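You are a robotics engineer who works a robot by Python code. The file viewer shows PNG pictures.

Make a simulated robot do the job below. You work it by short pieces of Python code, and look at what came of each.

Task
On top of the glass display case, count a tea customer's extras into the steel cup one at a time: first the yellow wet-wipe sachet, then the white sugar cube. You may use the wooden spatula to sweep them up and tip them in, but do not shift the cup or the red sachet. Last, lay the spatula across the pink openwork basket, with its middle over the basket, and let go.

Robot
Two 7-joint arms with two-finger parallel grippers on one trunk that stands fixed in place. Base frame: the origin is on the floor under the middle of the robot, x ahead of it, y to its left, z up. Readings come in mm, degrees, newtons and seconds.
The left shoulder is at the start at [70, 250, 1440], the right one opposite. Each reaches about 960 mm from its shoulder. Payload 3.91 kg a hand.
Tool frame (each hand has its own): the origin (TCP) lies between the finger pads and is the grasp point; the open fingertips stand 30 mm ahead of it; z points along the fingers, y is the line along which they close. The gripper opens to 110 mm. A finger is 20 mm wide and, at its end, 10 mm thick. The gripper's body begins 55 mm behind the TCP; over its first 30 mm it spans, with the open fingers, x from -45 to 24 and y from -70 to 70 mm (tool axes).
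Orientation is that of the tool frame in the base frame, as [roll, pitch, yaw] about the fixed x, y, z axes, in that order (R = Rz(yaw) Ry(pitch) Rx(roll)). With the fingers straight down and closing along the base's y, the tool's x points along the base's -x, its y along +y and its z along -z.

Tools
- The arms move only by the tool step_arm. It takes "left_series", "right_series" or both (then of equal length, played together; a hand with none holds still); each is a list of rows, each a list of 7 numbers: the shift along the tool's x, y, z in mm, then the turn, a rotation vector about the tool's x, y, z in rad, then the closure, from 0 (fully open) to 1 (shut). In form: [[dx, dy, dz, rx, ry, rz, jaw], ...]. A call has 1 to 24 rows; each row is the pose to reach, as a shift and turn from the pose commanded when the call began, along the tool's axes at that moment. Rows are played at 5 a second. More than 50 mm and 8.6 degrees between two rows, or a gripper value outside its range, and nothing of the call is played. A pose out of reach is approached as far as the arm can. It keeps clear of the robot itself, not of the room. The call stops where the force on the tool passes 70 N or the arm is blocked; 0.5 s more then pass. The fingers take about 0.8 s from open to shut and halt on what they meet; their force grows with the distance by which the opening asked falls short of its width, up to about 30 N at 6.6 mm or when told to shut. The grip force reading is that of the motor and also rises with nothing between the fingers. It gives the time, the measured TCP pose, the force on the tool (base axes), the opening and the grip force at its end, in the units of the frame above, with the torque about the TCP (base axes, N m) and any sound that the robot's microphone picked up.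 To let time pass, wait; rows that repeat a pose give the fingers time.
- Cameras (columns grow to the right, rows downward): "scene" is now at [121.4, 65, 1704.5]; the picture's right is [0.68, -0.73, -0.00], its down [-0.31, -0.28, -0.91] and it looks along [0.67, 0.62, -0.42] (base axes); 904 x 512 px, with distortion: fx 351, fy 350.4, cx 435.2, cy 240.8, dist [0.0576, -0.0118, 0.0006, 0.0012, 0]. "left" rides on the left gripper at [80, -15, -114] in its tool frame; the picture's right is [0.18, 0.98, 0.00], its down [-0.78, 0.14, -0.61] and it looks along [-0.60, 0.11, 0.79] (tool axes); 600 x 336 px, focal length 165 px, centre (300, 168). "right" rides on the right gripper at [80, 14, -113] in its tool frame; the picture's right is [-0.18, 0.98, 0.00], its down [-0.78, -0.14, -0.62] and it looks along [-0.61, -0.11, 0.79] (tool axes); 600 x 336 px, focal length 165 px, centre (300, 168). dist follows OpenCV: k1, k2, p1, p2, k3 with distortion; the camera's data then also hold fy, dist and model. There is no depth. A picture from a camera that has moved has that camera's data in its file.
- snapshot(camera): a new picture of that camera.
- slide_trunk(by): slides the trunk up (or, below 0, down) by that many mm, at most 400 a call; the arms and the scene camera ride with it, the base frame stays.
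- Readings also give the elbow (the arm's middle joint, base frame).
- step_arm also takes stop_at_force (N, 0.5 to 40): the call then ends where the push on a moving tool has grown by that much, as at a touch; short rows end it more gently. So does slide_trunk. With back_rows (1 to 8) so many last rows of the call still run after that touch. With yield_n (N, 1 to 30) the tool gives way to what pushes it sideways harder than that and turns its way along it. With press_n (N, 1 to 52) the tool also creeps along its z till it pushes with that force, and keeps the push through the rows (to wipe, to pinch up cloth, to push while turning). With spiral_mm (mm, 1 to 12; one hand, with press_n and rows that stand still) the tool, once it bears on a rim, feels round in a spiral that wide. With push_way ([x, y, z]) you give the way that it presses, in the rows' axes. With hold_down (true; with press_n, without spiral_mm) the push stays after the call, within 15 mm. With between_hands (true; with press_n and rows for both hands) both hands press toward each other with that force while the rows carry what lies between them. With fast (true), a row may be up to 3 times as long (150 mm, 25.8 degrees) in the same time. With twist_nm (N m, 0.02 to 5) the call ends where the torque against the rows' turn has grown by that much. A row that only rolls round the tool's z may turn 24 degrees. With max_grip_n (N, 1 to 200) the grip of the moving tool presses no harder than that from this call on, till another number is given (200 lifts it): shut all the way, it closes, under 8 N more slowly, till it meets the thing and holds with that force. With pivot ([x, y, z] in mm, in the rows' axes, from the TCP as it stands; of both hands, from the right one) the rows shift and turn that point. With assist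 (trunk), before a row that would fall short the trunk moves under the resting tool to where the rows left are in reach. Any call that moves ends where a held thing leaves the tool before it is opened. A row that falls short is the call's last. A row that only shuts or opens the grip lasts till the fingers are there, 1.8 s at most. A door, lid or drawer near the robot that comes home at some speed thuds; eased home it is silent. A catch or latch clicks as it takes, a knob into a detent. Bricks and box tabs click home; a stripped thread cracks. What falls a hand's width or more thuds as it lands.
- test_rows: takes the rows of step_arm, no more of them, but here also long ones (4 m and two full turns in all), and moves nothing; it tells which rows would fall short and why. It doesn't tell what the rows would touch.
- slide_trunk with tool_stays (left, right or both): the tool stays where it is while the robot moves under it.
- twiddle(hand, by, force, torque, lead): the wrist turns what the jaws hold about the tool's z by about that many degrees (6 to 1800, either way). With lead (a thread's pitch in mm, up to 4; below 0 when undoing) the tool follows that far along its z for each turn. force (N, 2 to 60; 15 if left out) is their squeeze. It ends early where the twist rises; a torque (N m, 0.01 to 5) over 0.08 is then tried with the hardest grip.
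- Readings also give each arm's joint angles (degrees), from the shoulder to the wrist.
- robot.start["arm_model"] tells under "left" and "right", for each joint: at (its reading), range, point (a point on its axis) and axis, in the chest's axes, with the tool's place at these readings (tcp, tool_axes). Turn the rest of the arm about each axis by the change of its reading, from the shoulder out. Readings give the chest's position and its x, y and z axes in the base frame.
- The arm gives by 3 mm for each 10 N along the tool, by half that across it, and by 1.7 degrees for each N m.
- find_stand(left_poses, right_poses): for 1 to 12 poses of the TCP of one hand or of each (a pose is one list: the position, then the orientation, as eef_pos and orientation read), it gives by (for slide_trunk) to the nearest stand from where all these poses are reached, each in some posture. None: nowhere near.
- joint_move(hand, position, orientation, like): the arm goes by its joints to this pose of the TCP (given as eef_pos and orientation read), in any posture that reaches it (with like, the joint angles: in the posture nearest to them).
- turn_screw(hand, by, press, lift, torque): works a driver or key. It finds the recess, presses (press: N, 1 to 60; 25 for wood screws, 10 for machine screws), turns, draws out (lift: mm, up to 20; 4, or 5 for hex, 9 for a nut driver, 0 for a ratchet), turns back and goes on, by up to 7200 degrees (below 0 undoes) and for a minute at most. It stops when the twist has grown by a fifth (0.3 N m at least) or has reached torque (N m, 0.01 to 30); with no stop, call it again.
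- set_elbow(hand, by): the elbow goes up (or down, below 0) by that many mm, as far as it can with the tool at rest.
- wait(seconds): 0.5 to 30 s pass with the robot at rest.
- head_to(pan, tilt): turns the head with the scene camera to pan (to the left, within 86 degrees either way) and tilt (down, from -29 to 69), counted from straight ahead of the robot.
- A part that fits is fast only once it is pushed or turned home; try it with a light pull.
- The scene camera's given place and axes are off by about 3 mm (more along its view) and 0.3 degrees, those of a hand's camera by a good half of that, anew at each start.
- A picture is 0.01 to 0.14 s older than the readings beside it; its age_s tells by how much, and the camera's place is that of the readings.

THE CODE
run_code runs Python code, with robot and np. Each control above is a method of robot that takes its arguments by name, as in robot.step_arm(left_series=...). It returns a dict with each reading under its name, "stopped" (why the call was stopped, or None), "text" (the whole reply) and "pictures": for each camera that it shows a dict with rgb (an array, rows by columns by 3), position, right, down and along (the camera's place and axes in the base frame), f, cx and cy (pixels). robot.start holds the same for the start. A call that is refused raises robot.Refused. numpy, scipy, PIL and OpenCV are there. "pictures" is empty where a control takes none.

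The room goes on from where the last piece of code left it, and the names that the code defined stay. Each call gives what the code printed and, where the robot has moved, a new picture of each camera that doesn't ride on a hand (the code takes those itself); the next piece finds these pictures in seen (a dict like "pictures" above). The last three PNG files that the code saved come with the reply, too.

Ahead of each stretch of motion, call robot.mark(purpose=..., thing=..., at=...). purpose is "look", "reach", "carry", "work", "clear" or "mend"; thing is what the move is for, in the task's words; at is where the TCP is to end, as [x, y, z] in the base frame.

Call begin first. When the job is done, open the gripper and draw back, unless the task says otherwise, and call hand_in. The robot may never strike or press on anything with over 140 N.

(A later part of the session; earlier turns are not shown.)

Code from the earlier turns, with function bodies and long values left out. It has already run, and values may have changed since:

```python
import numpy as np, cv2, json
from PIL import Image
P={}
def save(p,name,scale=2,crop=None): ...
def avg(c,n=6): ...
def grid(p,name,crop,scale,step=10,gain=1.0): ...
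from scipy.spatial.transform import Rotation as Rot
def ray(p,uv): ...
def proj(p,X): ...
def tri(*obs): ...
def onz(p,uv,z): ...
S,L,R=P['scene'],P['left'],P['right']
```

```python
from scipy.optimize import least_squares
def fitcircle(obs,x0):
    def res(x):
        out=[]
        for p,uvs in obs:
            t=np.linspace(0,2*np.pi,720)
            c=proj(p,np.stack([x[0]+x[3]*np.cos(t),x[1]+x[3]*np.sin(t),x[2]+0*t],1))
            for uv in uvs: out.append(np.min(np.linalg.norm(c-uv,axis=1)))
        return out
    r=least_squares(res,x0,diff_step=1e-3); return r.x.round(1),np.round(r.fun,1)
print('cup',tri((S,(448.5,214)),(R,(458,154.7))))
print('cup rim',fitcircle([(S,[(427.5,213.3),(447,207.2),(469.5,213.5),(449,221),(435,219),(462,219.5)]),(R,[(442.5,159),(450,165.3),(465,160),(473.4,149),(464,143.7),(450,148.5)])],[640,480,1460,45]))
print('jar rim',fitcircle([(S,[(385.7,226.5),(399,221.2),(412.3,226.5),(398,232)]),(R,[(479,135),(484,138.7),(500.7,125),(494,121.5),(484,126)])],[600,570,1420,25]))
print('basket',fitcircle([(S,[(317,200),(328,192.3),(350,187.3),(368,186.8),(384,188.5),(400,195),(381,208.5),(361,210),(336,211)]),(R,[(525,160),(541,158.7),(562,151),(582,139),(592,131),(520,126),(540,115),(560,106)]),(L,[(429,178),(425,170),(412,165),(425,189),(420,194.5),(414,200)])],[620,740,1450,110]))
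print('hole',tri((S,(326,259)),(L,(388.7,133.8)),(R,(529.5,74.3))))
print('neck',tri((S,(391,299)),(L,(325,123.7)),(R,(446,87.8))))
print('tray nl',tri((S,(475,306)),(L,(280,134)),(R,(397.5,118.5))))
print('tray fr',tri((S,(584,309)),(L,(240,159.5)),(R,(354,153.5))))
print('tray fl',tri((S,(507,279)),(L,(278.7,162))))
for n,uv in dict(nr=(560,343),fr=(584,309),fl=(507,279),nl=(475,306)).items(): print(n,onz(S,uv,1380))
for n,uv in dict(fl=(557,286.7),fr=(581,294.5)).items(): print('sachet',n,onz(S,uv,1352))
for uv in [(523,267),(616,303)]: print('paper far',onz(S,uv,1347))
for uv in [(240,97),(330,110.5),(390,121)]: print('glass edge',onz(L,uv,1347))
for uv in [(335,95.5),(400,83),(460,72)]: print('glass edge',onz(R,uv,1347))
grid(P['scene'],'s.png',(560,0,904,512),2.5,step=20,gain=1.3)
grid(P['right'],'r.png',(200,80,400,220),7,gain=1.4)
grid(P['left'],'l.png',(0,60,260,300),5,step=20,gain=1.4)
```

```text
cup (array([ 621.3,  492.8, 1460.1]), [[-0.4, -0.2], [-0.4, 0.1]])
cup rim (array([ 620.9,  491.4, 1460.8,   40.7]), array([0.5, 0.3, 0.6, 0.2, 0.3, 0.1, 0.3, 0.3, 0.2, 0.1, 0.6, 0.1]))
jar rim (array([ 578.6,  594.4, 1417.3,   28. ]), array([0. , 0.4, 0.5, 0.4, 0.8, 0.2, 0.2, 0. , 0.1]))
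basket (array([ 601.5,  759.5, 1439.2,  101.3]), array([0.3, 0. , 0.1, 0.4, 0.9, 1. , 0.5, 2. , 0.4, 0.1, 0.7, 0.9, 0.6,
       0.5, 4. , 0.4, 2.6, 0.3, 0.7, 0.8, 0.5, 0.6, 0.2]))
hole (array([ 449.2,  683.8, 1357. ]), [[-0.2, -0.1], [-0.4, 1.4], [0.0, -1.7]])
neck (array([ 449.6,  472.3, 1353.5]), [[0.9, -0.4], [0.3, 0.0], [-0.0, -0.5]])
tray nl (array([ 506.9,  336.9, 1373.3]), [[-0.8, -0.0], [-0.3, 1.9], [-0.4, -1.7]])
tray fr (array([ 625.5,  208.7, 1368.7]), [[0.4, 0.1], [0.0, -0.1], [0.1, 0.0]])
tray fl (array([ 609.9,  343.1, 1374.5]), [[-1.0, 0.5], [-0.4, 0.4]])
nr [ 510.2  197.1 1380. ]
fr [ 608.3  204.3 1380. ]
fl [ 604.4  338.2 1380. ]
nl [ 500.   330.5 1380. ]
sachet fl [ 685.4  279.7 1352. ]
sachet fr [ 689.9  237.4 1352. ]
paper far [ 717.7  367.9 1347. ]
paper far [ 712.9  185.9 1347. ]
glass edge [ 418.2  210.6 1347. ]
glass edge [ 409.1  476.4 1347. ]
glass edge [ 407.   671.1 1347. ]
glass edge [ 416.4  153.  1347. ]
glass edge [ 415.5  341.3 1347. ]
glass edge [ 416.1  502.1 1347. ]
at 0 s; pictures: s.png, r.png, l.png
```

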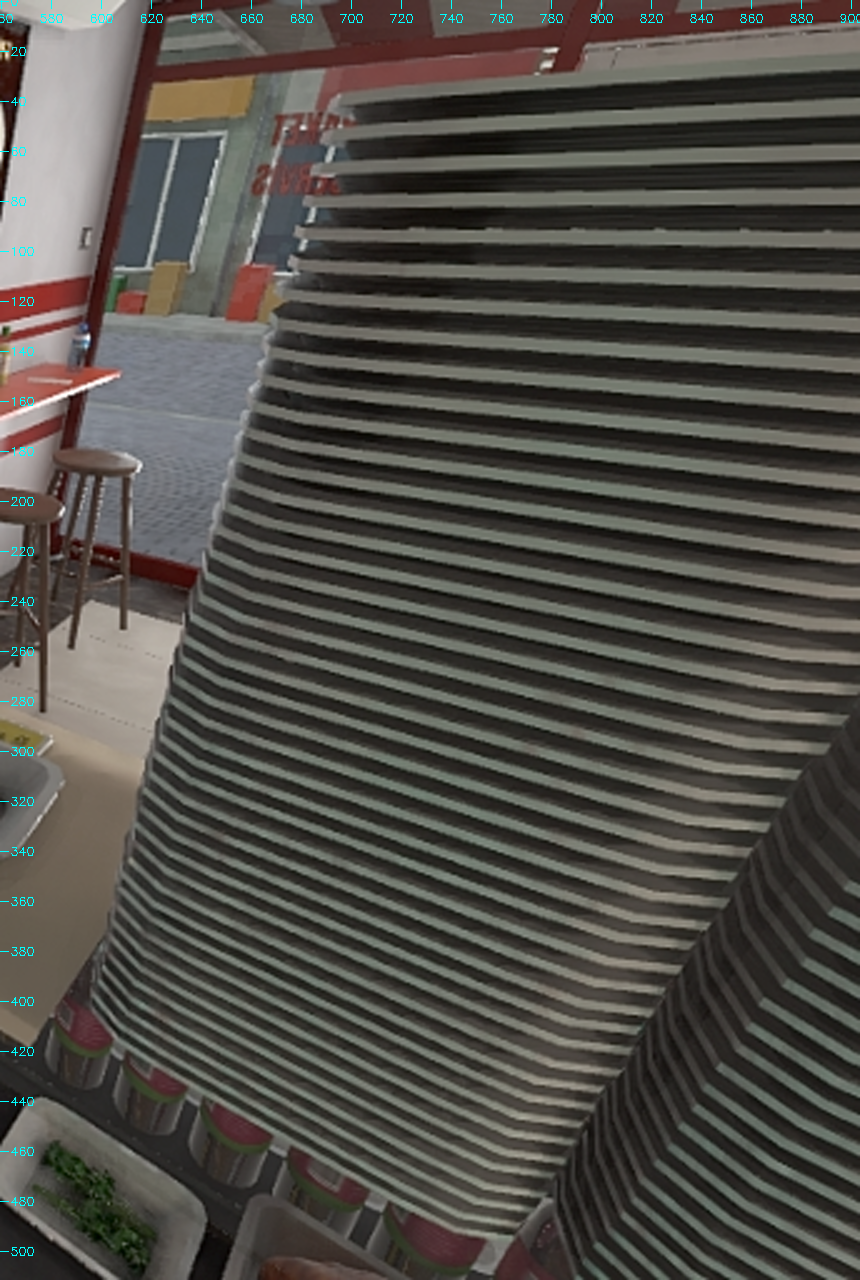

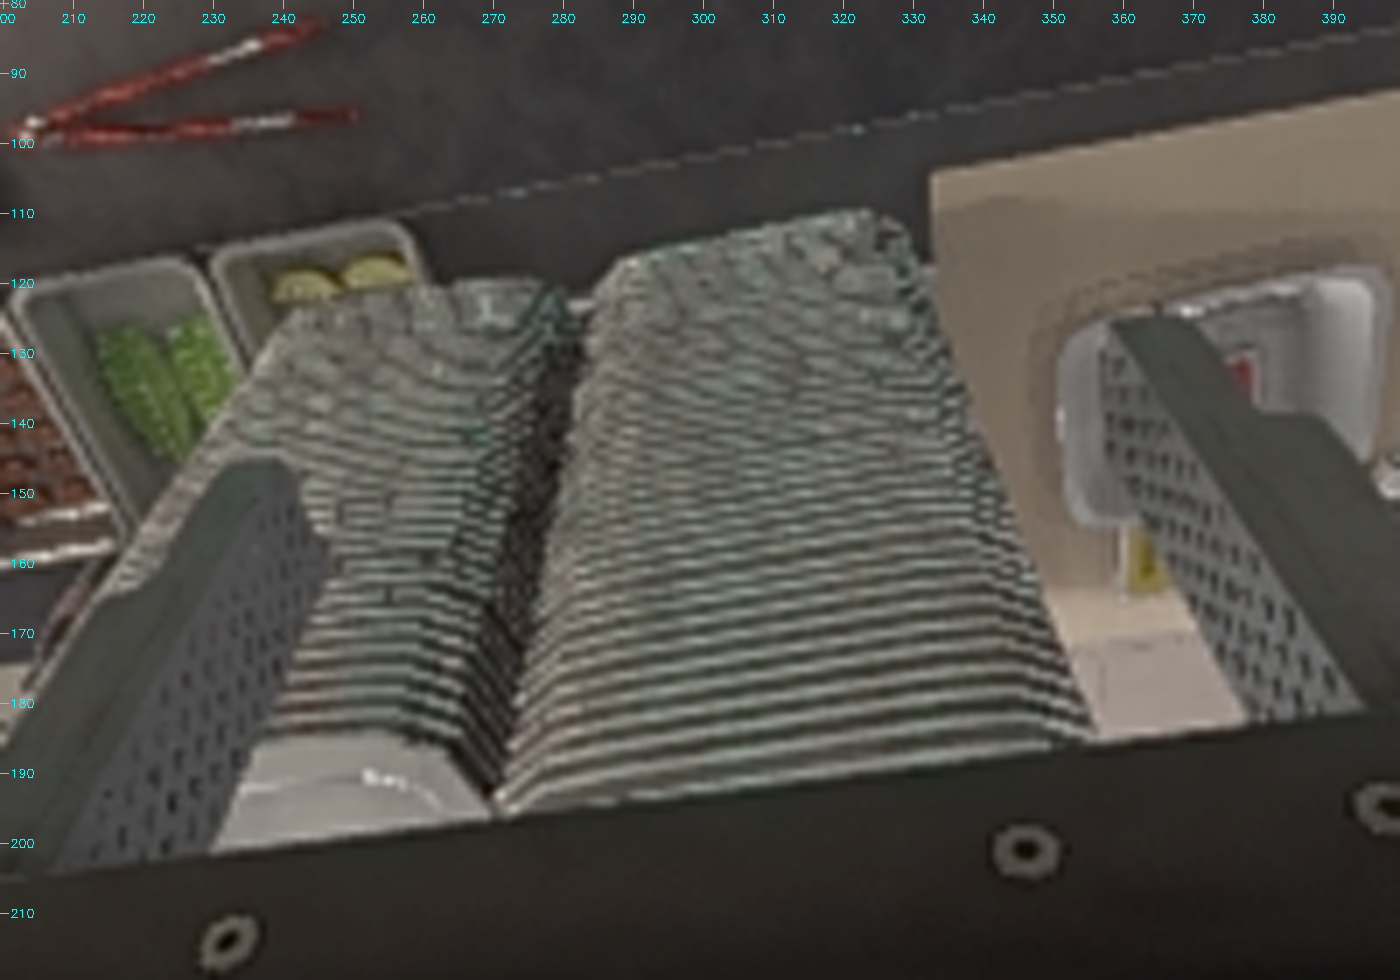

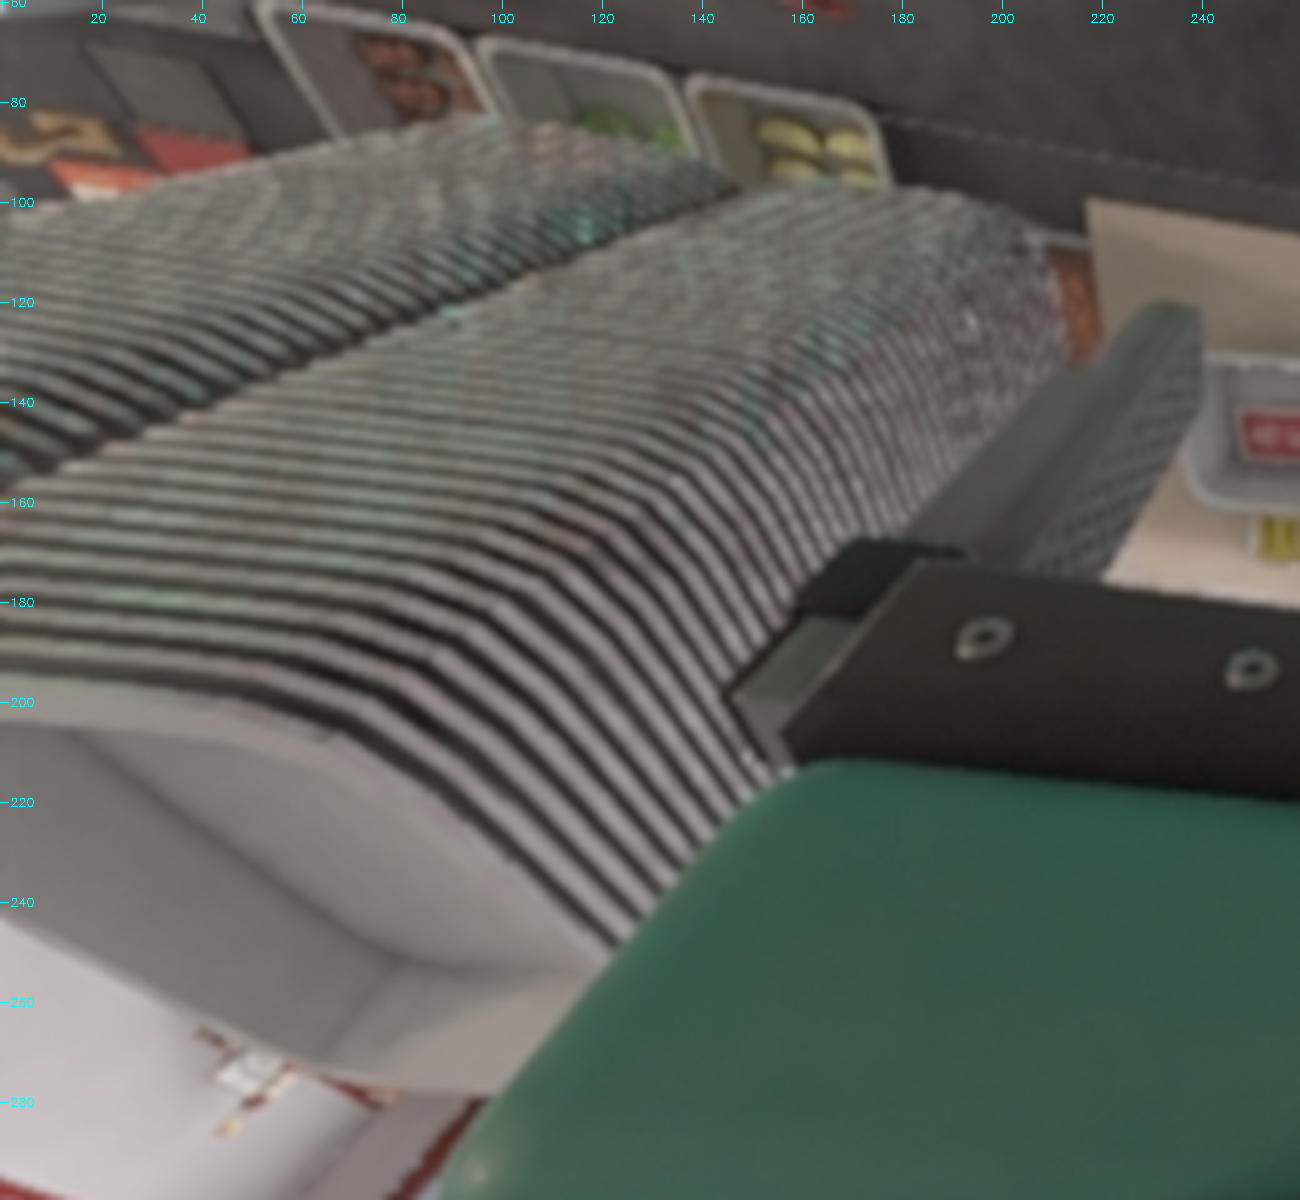

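```python
from scipy.spatial.transform import Slerp
def RR(rpy): return Rot.from_euler('xyz',rpy,degrees=True)
R0=RR([180,0,180])
def ori(yaw=0,pitch=0,roll=0):
    # pitch>0: fingers lean to point ahead (+x before yaw)
    return Rot.from_euler('z',yaw,degrees=True)*Rot.from_euler('y',-pitch,degrees=True)*Rot.from_euler('x',roll,degrees=True)*R0
cmd={'p':np.array(robot.start['left_eef_pos'],float),'R':RR(robot.start['left_orientation']),'j':0.0}
def torows(poses):
    rows=[]
    for p,Rr,j in poses:
        rows.append([*cmd['R'].inv().apply(np.array(p)-cmd['p']),*(cmd['R'].inv()*Rr).as_rotvec(),float(j)])
    return [[float(x) for x in r] for r in rows]
def jaw(mm): return float(np.clip(1-mm/110,0,1))
def eul(Rr): return Rr.as_euler('xyz',degrees=True).round(1).tolist()
seq=[([660,258,1450],ori(),.4),([660,258,1378],ori(),.4),([660,300,1510],ori(0,10),.6),([600,491,1485],ori(0,45),.6),([620,440,1540],ori(45,15),.6),([637,373,1450],ori(90),.6),([637,373,1378],ori(90),.6),([637,373,1520],ori(90),.6),([621,491,1520],ori(90),.6),([621,491,1450],ori(90),.6),([621,491,1520],ori(90),.6),([450,545,1450],ori(0),.6),([450,545,1378],ori(0),.6),([450,545,1500],ori(0),.6),([601,759,1475],ori(0),.6)]
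print(robot.test_rows(left_series=torows(seq))['text'])
print(robot.find_stand(left_poses=[[*p,*eul(r)] for p,r,j in seq[:12]])['text'])
```

```text
left hand would fall short: row 15 (row 15: joint 6, 7 at its end (1 is at the shoulder); short by 183.0 mm and 0.0 degrees; another posture of the arm reaches the last pose; with assist the robot looks for a place from which the rows are in reach)
by: 0.0
at 0 s; pictures: scene
```

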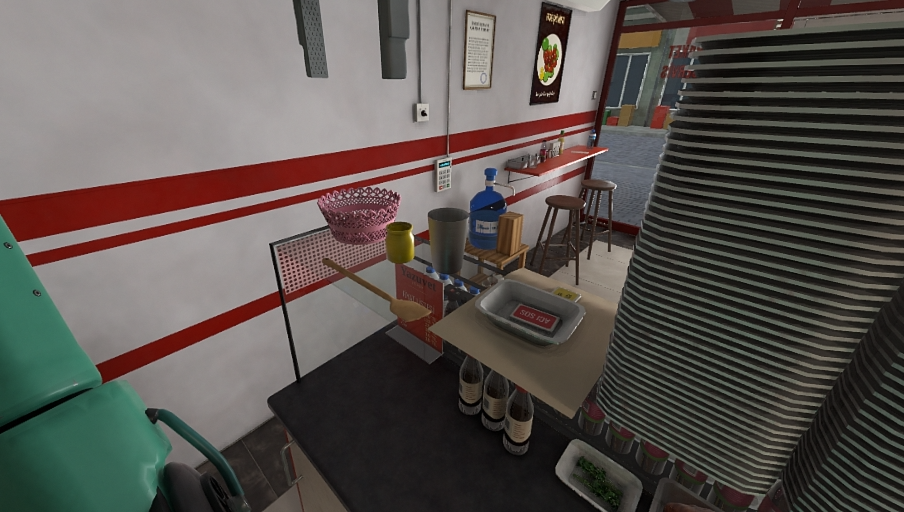

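```python
def path(way,vmax=40,wmax=6.5,ease=True,nmin=2):
    """way: list of (p,R,j) after the current command; corners rounded by a spline; eased in and out."""
    from scipy.interpolate import PchipInterpolator
    pts=[(cmd['p'],cmd['R'],cmd['j'])]+[(np.array(p,float),r,j) for p,r,j in way]
    d=[max(np.linalg.norm(b[0]-a[0])/vmax,np.degrees((a[1].inv()*b[1]).magnitude())/wmax,1e-3) for a,b in zip(pts,pts[1:])]
    s=np.r_[0,np.cumsum(d)]
    fp=PchipInterpolator(s,np.array([q[0] for q in pts]))
    fr=PchipInterpolator(s,np.array([(pts[0][1].inv()*q[1]).as_rotvec() for q in pts]))
    fj=PchipInterpolator(s,np.array([q[2] for q in pts]))
    n=max(nmin,int(np.ceil(s[-1])))
    while True:
        w=np.ones(n)
        if ease and n>=4:
            w[0]=.45; w[-1]=.3; w[-2]=.7
            if n>=6: w[1]=.85
        t=np.cumsum(w)/w.sum()*s[-1]
        out=[(fp(x),pts[0][1]*Rot.from_rotvec(fr(x)),float(np.clip(fj(x),0,1))) for x in t]
        al=[pts[0]]+out
        if max(np.linalg.norm(b[0]-a[0]) for a,b in zip(al,al[1:]))<=min(49,vmax*1.15) and max(np.degrees((a[1].inv()*b[1]).magnitude()) for a,b in zip(al,al[1:]))<=min(8.4,wmax*1.2): return out
        n+=1
def show(r):
    print({k:r.get(k) for k in ['stopped','time_s','left_eef_pos','left_orientation','left_force','left_moment','left_opening','left_gripper_force','left_joint angles','left_elbow','chest position']})
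    extra=[l for l in r['text'].split('\n') if not l.startswith(('left_','right_','time_s','chest','trunk','head'))]
    if extra: print(extra)
def play(poses,**kw):
    global last
    r=robot.step_arm(left_series=torows(poses),**kw); last=r
    if r['stopped']:
        cmd['p']=np.array(r['left_eef_pos'],float); cmd['R']=RR(r['left_orientation']); cmd['j']=poses[-1][2]
    else:
        cmd['p']=np.array(poses[-1][0],float); cmd['R']=poses[-1][1]; cmd['j']=poses[-1][2]
    show(r); return r
ps=path([([560,275,1570],ori(),jaw(80)),([655,258,1440],ori(),jaw(70))])
print(len(ps),robot.test_rows(left_series=torows(ps))['text'])
robot.mark(purpose='reach',thing='yellow wet-wipe sachet',at=[655,258,1440])
r=play(ps)
L1=avg('left'); S1=avg('scene')
grid(L1,'l.png',(0,0,600,336),2.5,step=20,gain=1.2)
grid(L1,'l2.png',(240,70,460,210),6.5,step=10,gain=1.2)
```

```text
12 every row is in reach
{'stopped': None, 'time_s': 3.7, 'left_eef_pos': [653.6, 257.9, 1438.3], 'left_orientation': [-180.0, -0.1, -179.9], 'left_force': [0.6, 0.3, -0.6], 'left_moment': [-0.01, -0.01, -0.01], 'left_opening': 70.1, 'left_gripper_force': 0.0, 'left_joint angles': [-50.9, 145.6, 55.7, 81.9, -57.7, 86.0, -143.3], 'left_elbow': [341.1, 461.2, 1645.1], 'chest position': [6.1, 1.3, 1440.4]}
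["left joints allow a turn about the tool's z of: [30.0, -310.0]"]
at 4 s; pictures: scene, l.png, l2.png
```

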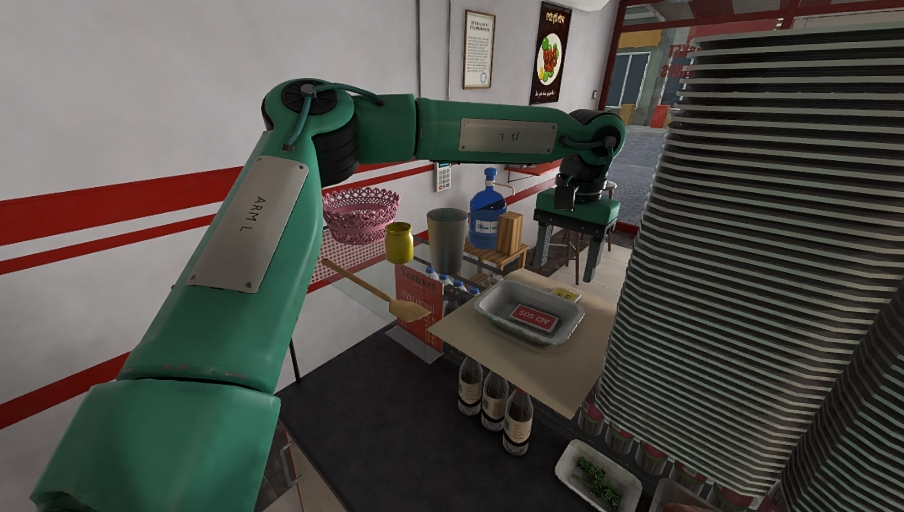

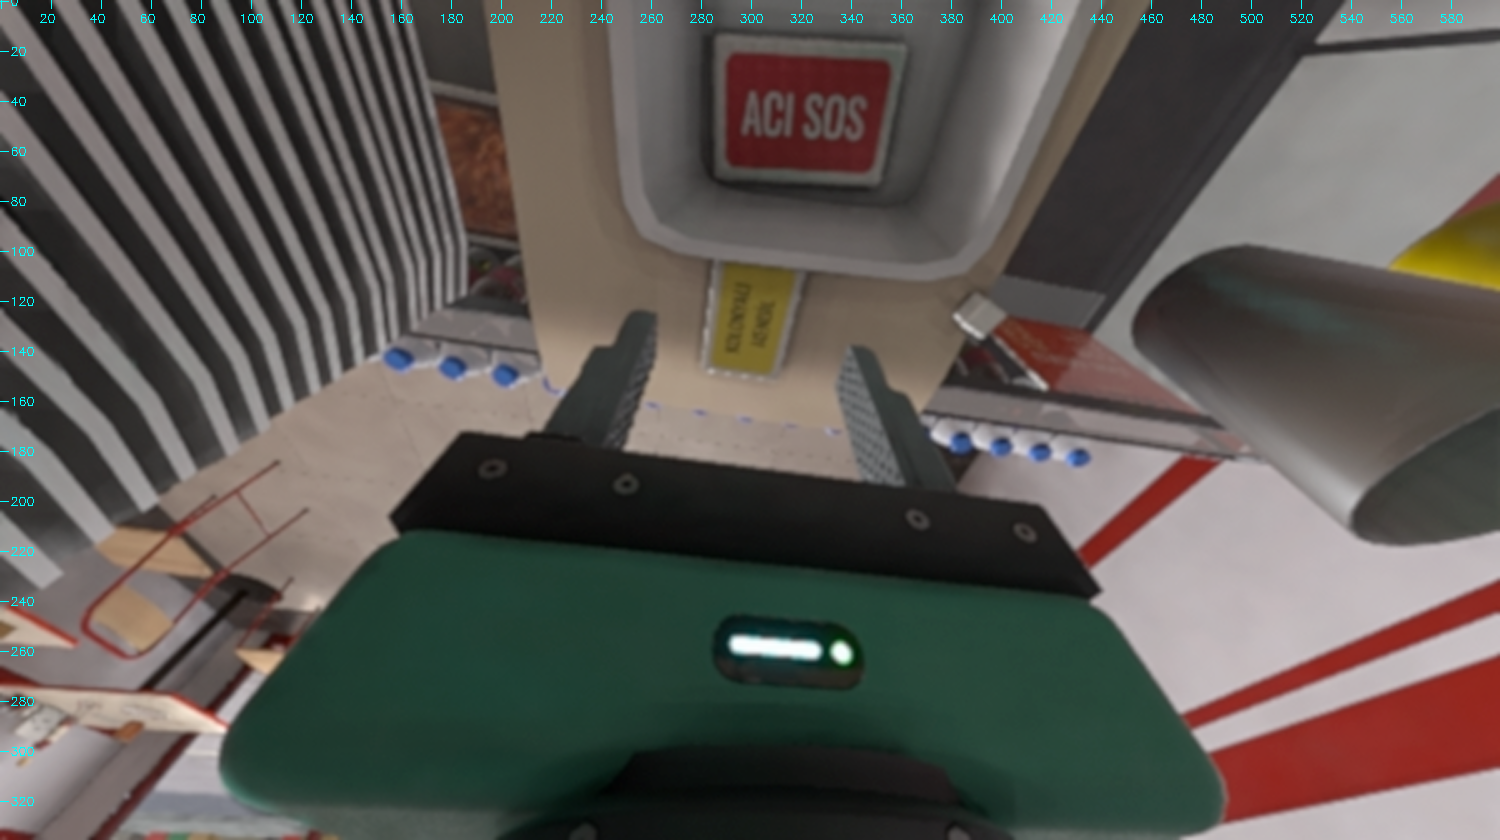

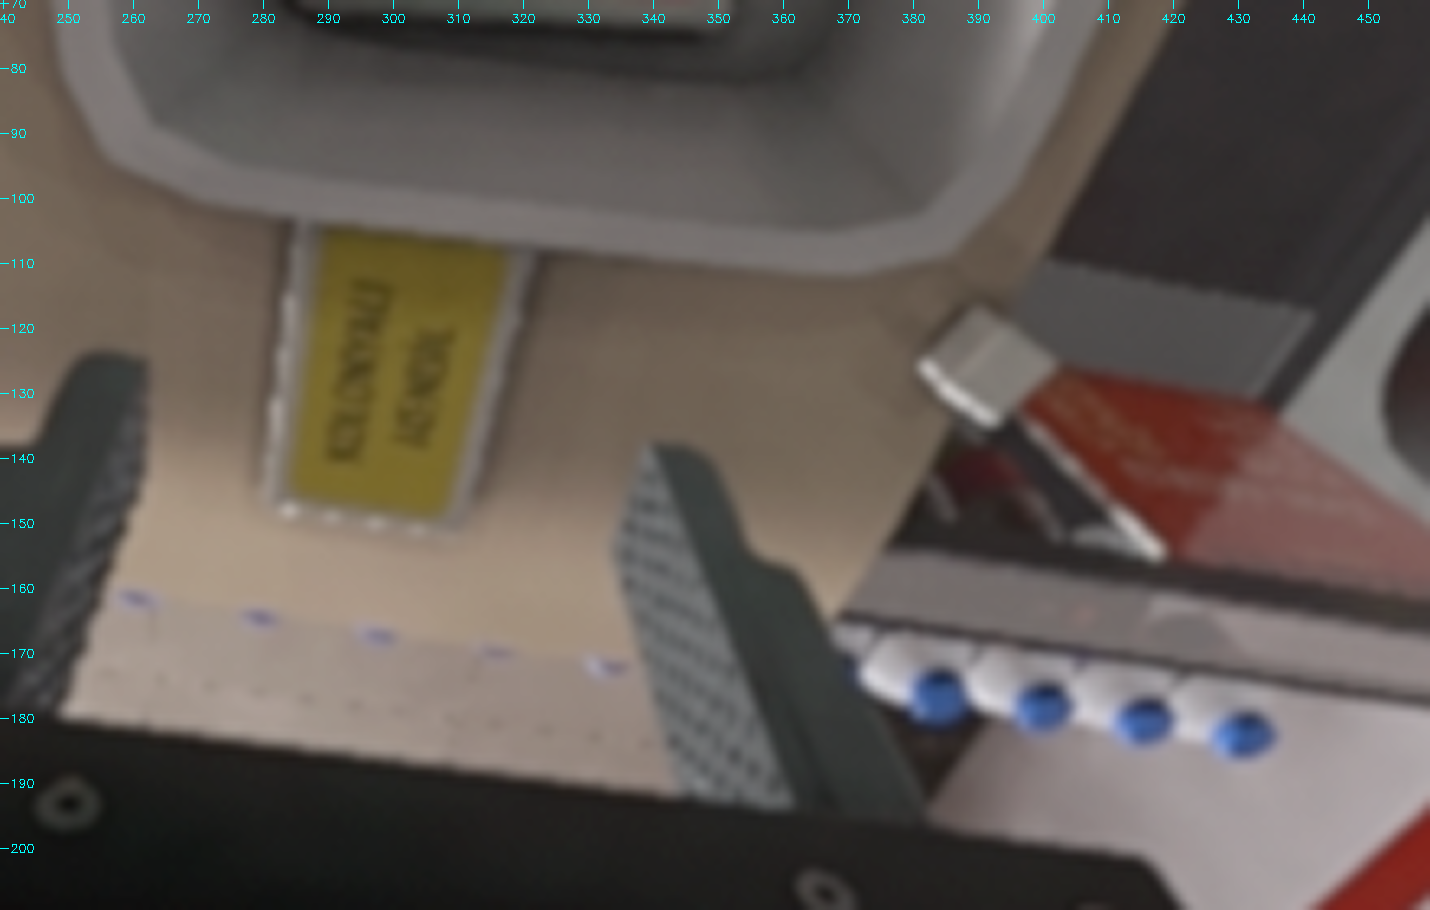

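```python
print(L1['position'])
print('fr',tri((S,(581,294.3)),(L1,(280.5,149))))
print('fl',tri((S,(557,286.5)),(L1,(310.5,152))))
print('yellow fl',tri((S,(558.7,287.3)),(L1,(308,149))))
print('yellow fr',tri((S,(577.7,294.3)),(L1,(283.7,146))))
print('red fl',tri((S,(519,303)),(L1,(351.5,73.5))))
print('red fr',tri((S,(559.3,317)),(L1,(285,71))))
print('red nr',tri((S,(552,331)),(L1,(285.5,13))))
print('red nl',tri((S,(509.5,315)),(L1,(362,17))))
for uv in [(280,149),(310.5,152.3),(284,103),(322,108)]: print(onz(L1,uv,1352),onz(L1,uv,1347))
for uv in [(270,101),(300,105),(340,109.5),(370,111.7),(386,109),(396,98),(408,72)]: print('rim',onz(L1,uv,1374))
grid(L1,'l2.png',(370,105,415,145),24,step=5,gain=1.2)
grid(S1,'s.png',(480,260,525,300),24,step=5,gain=1.2)
def ortho(p,z,xr,yr,s=6):
    xs=np.arange(xr[1],xr[0],-1/s); ys=np.arange(yr[1],yr[0],-1/s)
    X,Y=np.meshgrid(xs,ys,indexing='ij')
    uv=proj(p,np.stack([X.ravel(),Y.ravel(),np.full(X.size,z)],1)).astype(np.float32)
    im=cv2.remap(p['rgb'],uv[:,0].reshape(X.shape),uv[:,1].reshape(X.shape),cv2.INTER_CUBIC)
    im=np.ascontiguousarray(np.clip(255*(im/255.)**(1/1.25),0,255).astype(np.uint8))
    for x in range(int(xr[0])//10*10+10,int(xr[1]),10):
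        Yp=int((xr[1]-x)*s); cv2.line(im,(0,Yp),(8,Yp),(0,255,255),1); cv2.putText(im,str(x),(10,Yp+4),0,0.4,(0,255,255),1)
    for y in range(int(yr[0])//10*10+10,int(yr[1]),10):
        Xp=int((yr[1]-y)*s); cv2.line(im,(Xp,0),(Xp,8),(0,255,255),1); cv2.putText(im,str(y),(Xp-12,22),0,0.4,(0,255,255),1)
    return im
Image.fromarray(ortho(L1,1352,(590,730),(190,420))).save('o.png')
```

```text
[ 573.7  243.2 1552.6]
fr (array([ 701.1,  239.3, 1346.4]), [[0.9, -0.1], [1.0, -0.4]])
fl (array([ 700.2,  283.7, 1343.6]), [[0.9, 0.1], [1.0, -0.2]])
yellow fl (array([ 693.7,  278.1, 1347.3]), [[0.7, 0.1], [0.9, -0.2]])
yellow fr (array([ 694.7,  243.1, 1347.6]), [[0.8, -0.0], [0.9, -0.3]])
red fl (array([ 591.7,  302.9, 1351.8]), [[0.4, 0.2], [0.7, -0.1]])
red fr (array([ 601.4,  234.1, 1352.9]), [[1.3, 0.2], [1.8, -0.5]])
red nr (array([ 557.8,  227.5, 1354.6]), [[0.2, 0.0], [0.3, -0.1]])
red nl (array([ 548. ,  295. , 1354.4]), [[0.3, 0.2], [0.7, -0.1]])
[ 698.6  237.4 1352. ] [ 701.8  237.2 1347. ]
[ 696.2  280.9 1352. ] [ 699.3  281.8 1347. ]
[ 635.1  235.3 1352. ] [ 636.6  235.1 1347. ]
[ 632.6  280.7 1352. ] [ 634.1  281.7 1347. ]
rim [ 629.   221.6 1374. ]
rim [ 627.3  253.  1374. ]
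rim [ 624.2  296.  1374. ]
rim [ 620.6  328.7 1374. ]
rim [ 614.8  344.3 1374. ]
rim [ 602.6  348.9 1374. ]
rim [ 579.1  347.6 1374. ]
at 4 s; pictures: l2.png, s.png, o.png
```

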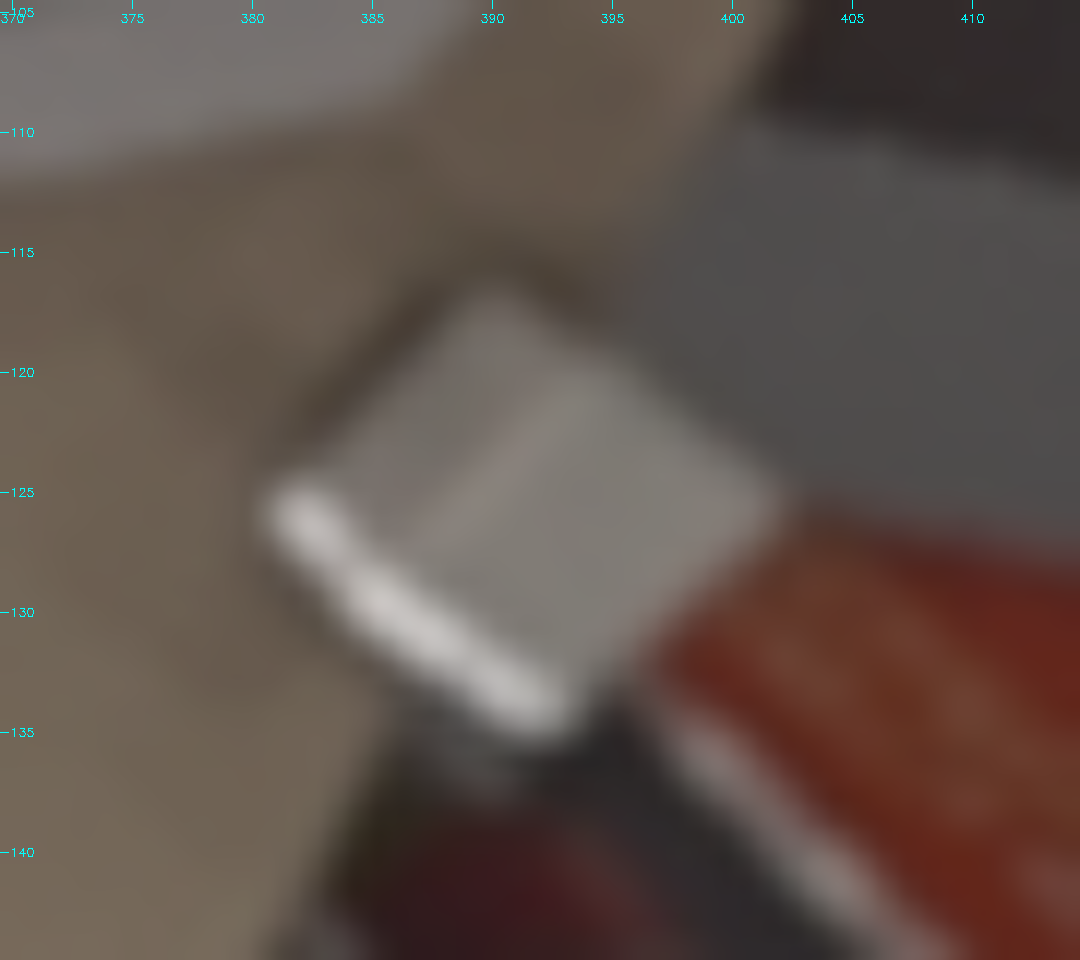

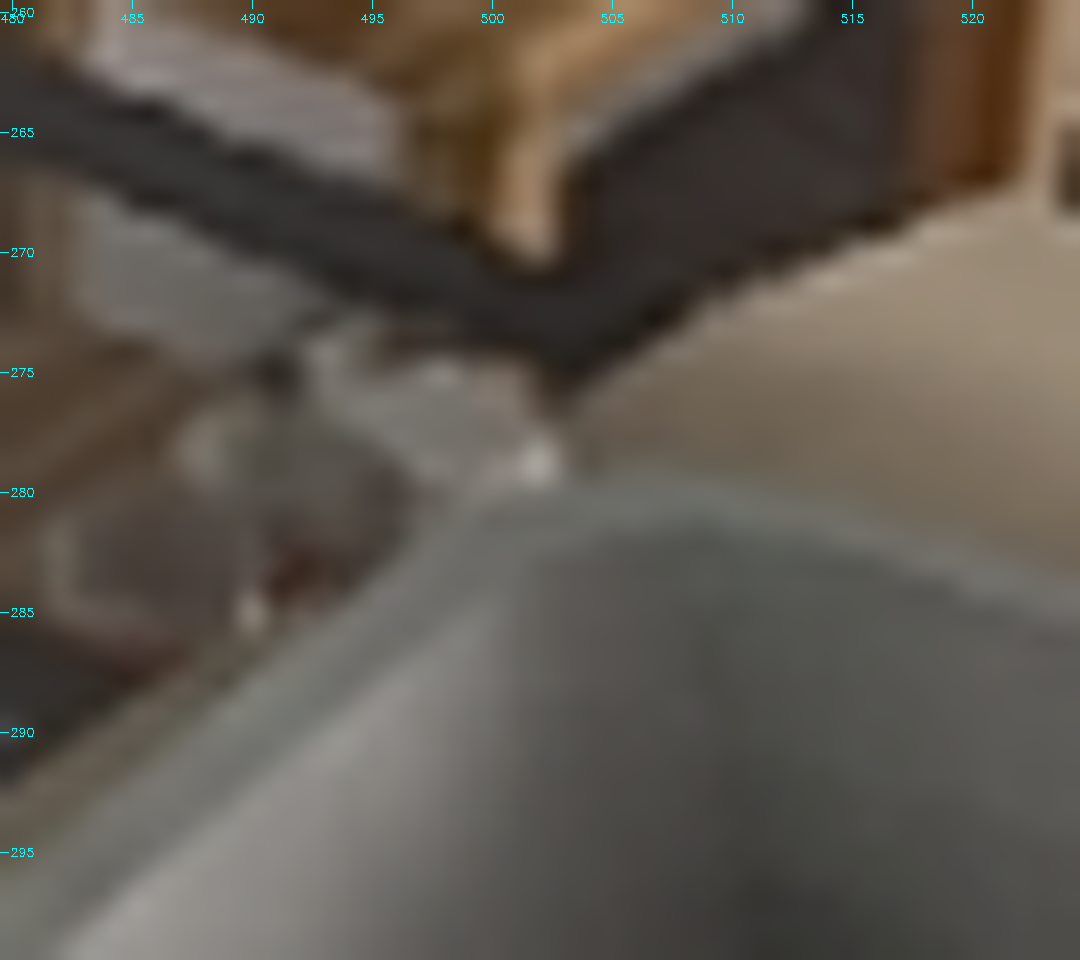

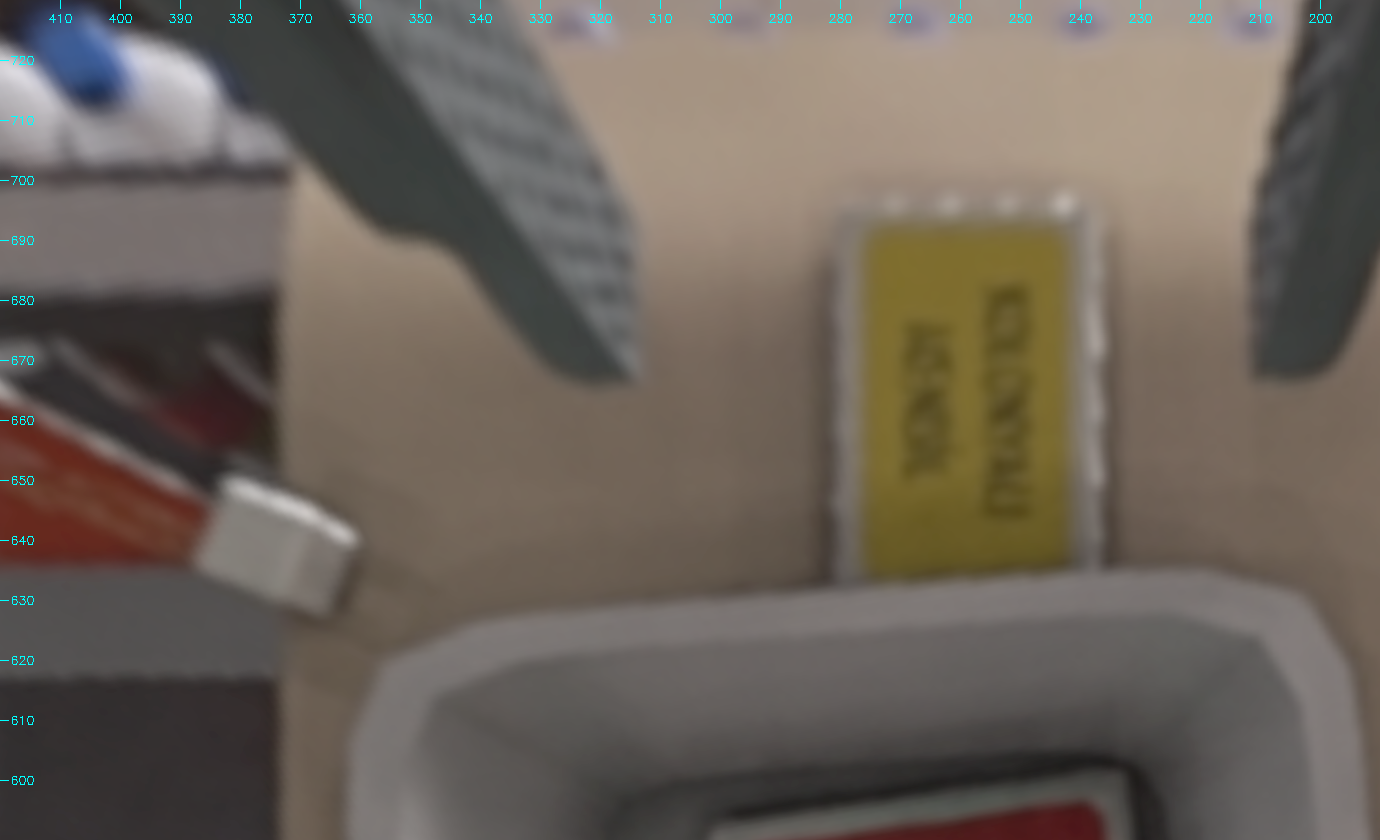

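```python
def xz_int(o1,o2):
    (a,d),(b,e)=ray(*o1),ray(*o2)
    t=np.linalg.solve(np.array([[d[0],-e[0]],[d[2],-e[2]]]),np.array([b[0]-a[0],b[2]-a[2]]))
    return (a+t[0]*d).round(1)
for su in [(485,262),(485,267),(480,285),(480,289.5)]:
    print(su,onz(S1,su,1345),[xz_int((S1,su),(L1,lu))[[0,2]].tolist() for lu in [(430,151),(430,158),(430,162.5),(430,171.5),(430,174)]])
Image.fromarray(ortho(S1,1345,(400,780),(100,950),1.7)).save('o.png')
Image.fromarray(ortho(L1,1345,(520,780),(100,650),2.6)).save('o2.png')
grid(S1,'s.png',(400,220,620,330),6.5,step=10,gain=1.3)
```

```text
(485, 262) [ 687.2  440.3 1345. ] [[658.3, 1363.5], [673.3, 1353.9], [684.3, 1346.8], [710.6, 1330.0], [719.1, 1324.6]]
(485, 267) [ 669.   427.3 1345. ] [[665.6, 1347.3], [682.1, 1336.4], [694.3, 1328.3], [723.5, 1309.0], [733.1, 1302.6]]
(480, 285) [ 604.4  393.1 1345. ] [[697.9, 1274.9], [721.9, 1257.0], [739.9, 1243.5], [784.3, 1210.1], [799.2, 1199.0]]
(480, 289.5) [ 591.6  383.7 1345. ] [[706.0, 1256.9], [731.9, 1236.9], [751.5, 1221.8], [800.2, 1184.3], [816.7, 1171.7]]
at 4 s; pictures: o.png, o2.png, s.png
```

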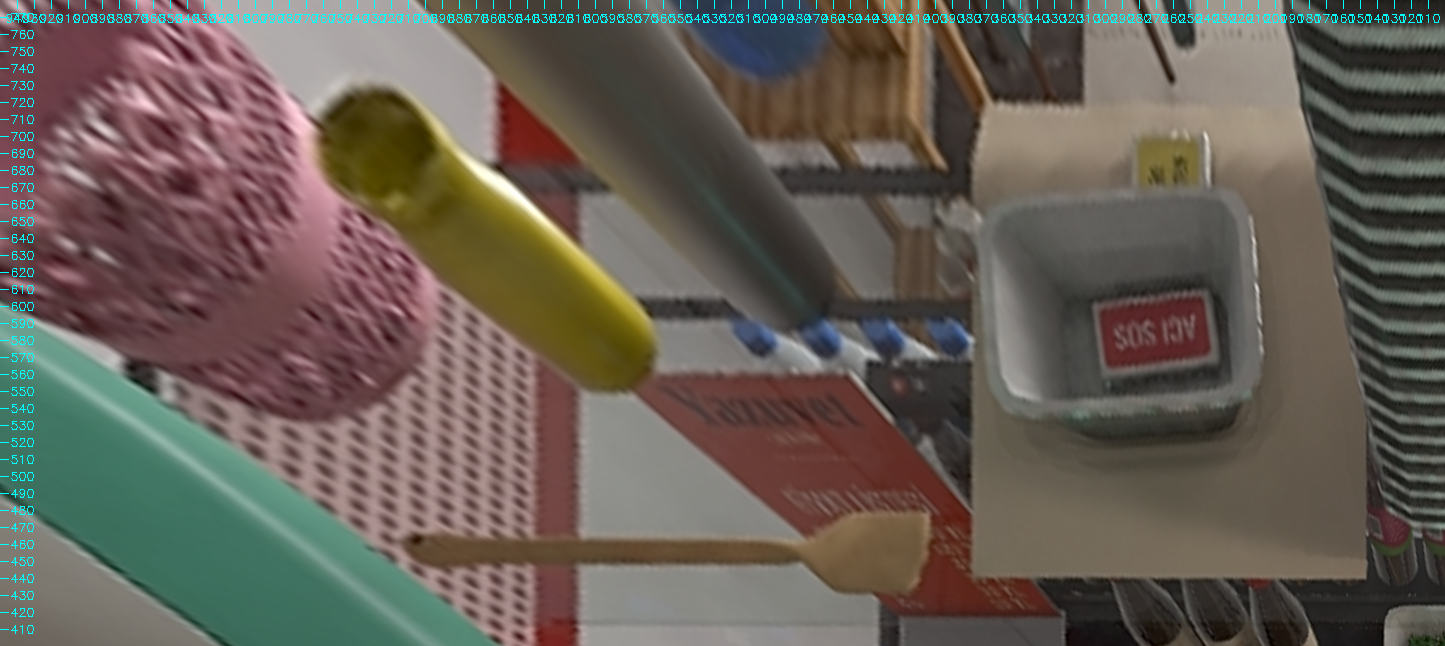

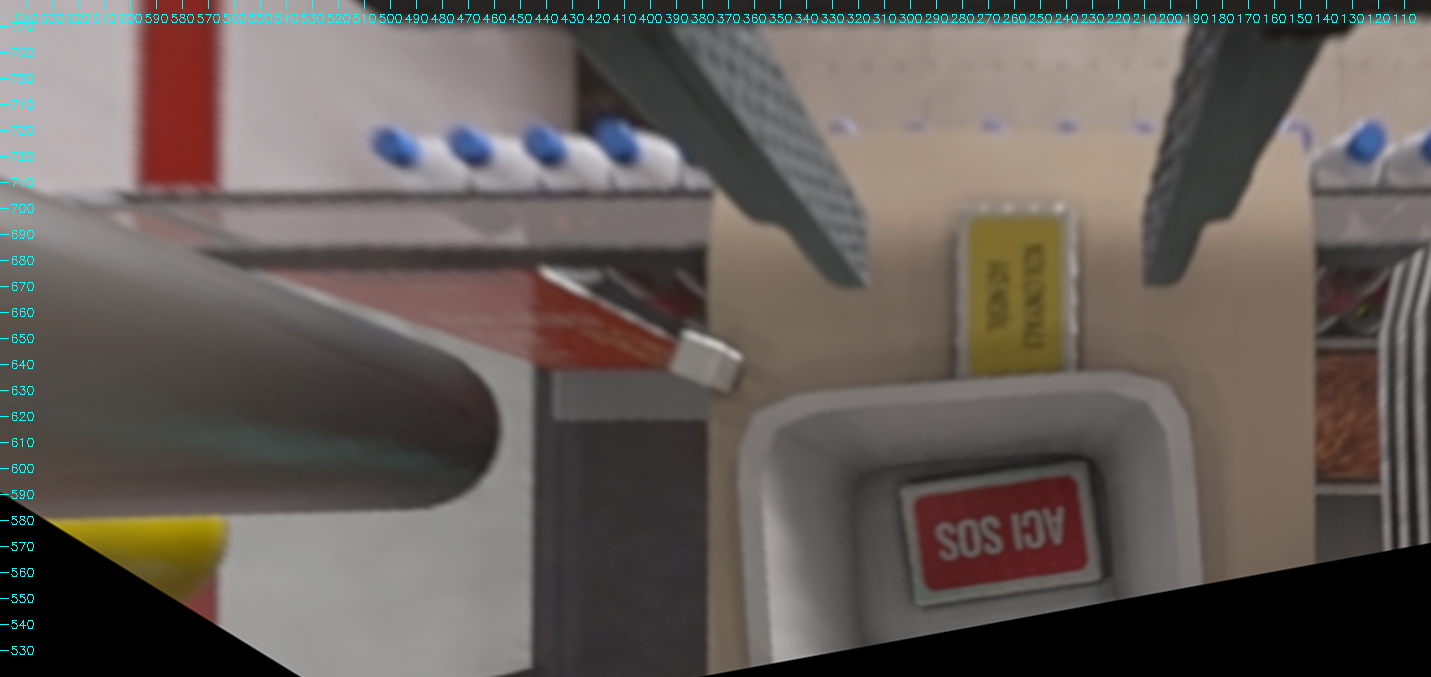

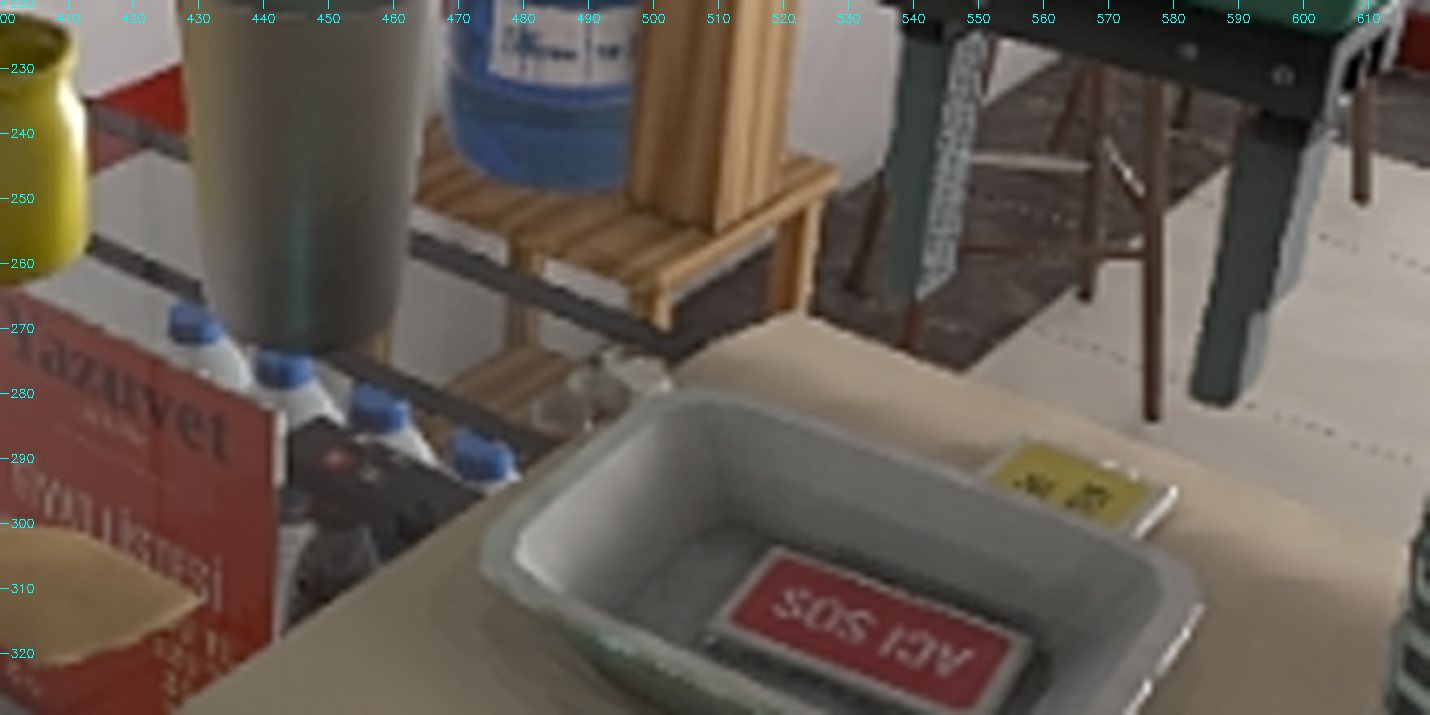

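```python
robot.mark(purpose='reach',thing='yellow wet-wipe sachet',at=[672,259,1376])
ps=path([([673,258.8,1405],ori(),jaw(64)),([673.4,258.8,1387],ori(),jaw(62))],vmax=20)
r=play(ps)
ps=[([673.4,258.8,z],ori(),jaw(62)) for z in np.arange(1385,1369,-1.5)]
r=play(ps,stop_at_force=2.5)
L2=avg('left')
grid(L2,'l.png',(200,40,420,210),6,step=10,gain=1.2)
```

```text
{'stopped': None, 'time_s': 5.3, 'left_eef_pos': [670.9, 258.7, 1385.3], 'left_orientation': [179.9, 0.0, -179.8], 'left_force': [0.2, 0.7, -0.6], 'left_moment': [-0.01, 0.0, -0.04], 'left_opening': 62.1, 'left_gripper_force': 0.1, 'left_joint angles': [-55.9, 146.2, 55.0, 81.1, -60.4, 81.7, -143.6], 'left_elbow': [357.0, 461.2, 1621.9], 'chest position': [4.5, 1.3, 1438.9]}
["left joints allow a turn about the tool's z of: [30.0, -310.0]"]
{'stopped': "stopped in row 11 (left hand): the force on the tool changed by as much as was asked; the commanded pose now lies on the row's line, as far along as the tool got", 'time_s': 8.2, 'left_eef_pos': [674.0, 257.3, 1371.9], 'left_orientation': [180.0, 0.0, -179.8], 'left_force': [0.2, 0.6, 1.8], 'left_moment': [-0.03, -0.01, -0.01], 'left_opening': 62.1, 'left_gripper_force': 0.0, 'left_joint angles': [-56.8, 146.1, 54.4, 81.6, -60.8, 80.2, -143.4], 'left_elbow': [362.1, 461.7, 1617.4], 'chest position': [4.3, 1.1, 1438.9]}
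["left joints allow a turn about the tool's z of: [30.0, -310.0]", "stopped in row 11 (left hand): the force on the tool changed by as much as was asked; the commanded pose now lies on the row's line, as far along as the tool got"]
at 8 s; pictures: scene, l.png
```

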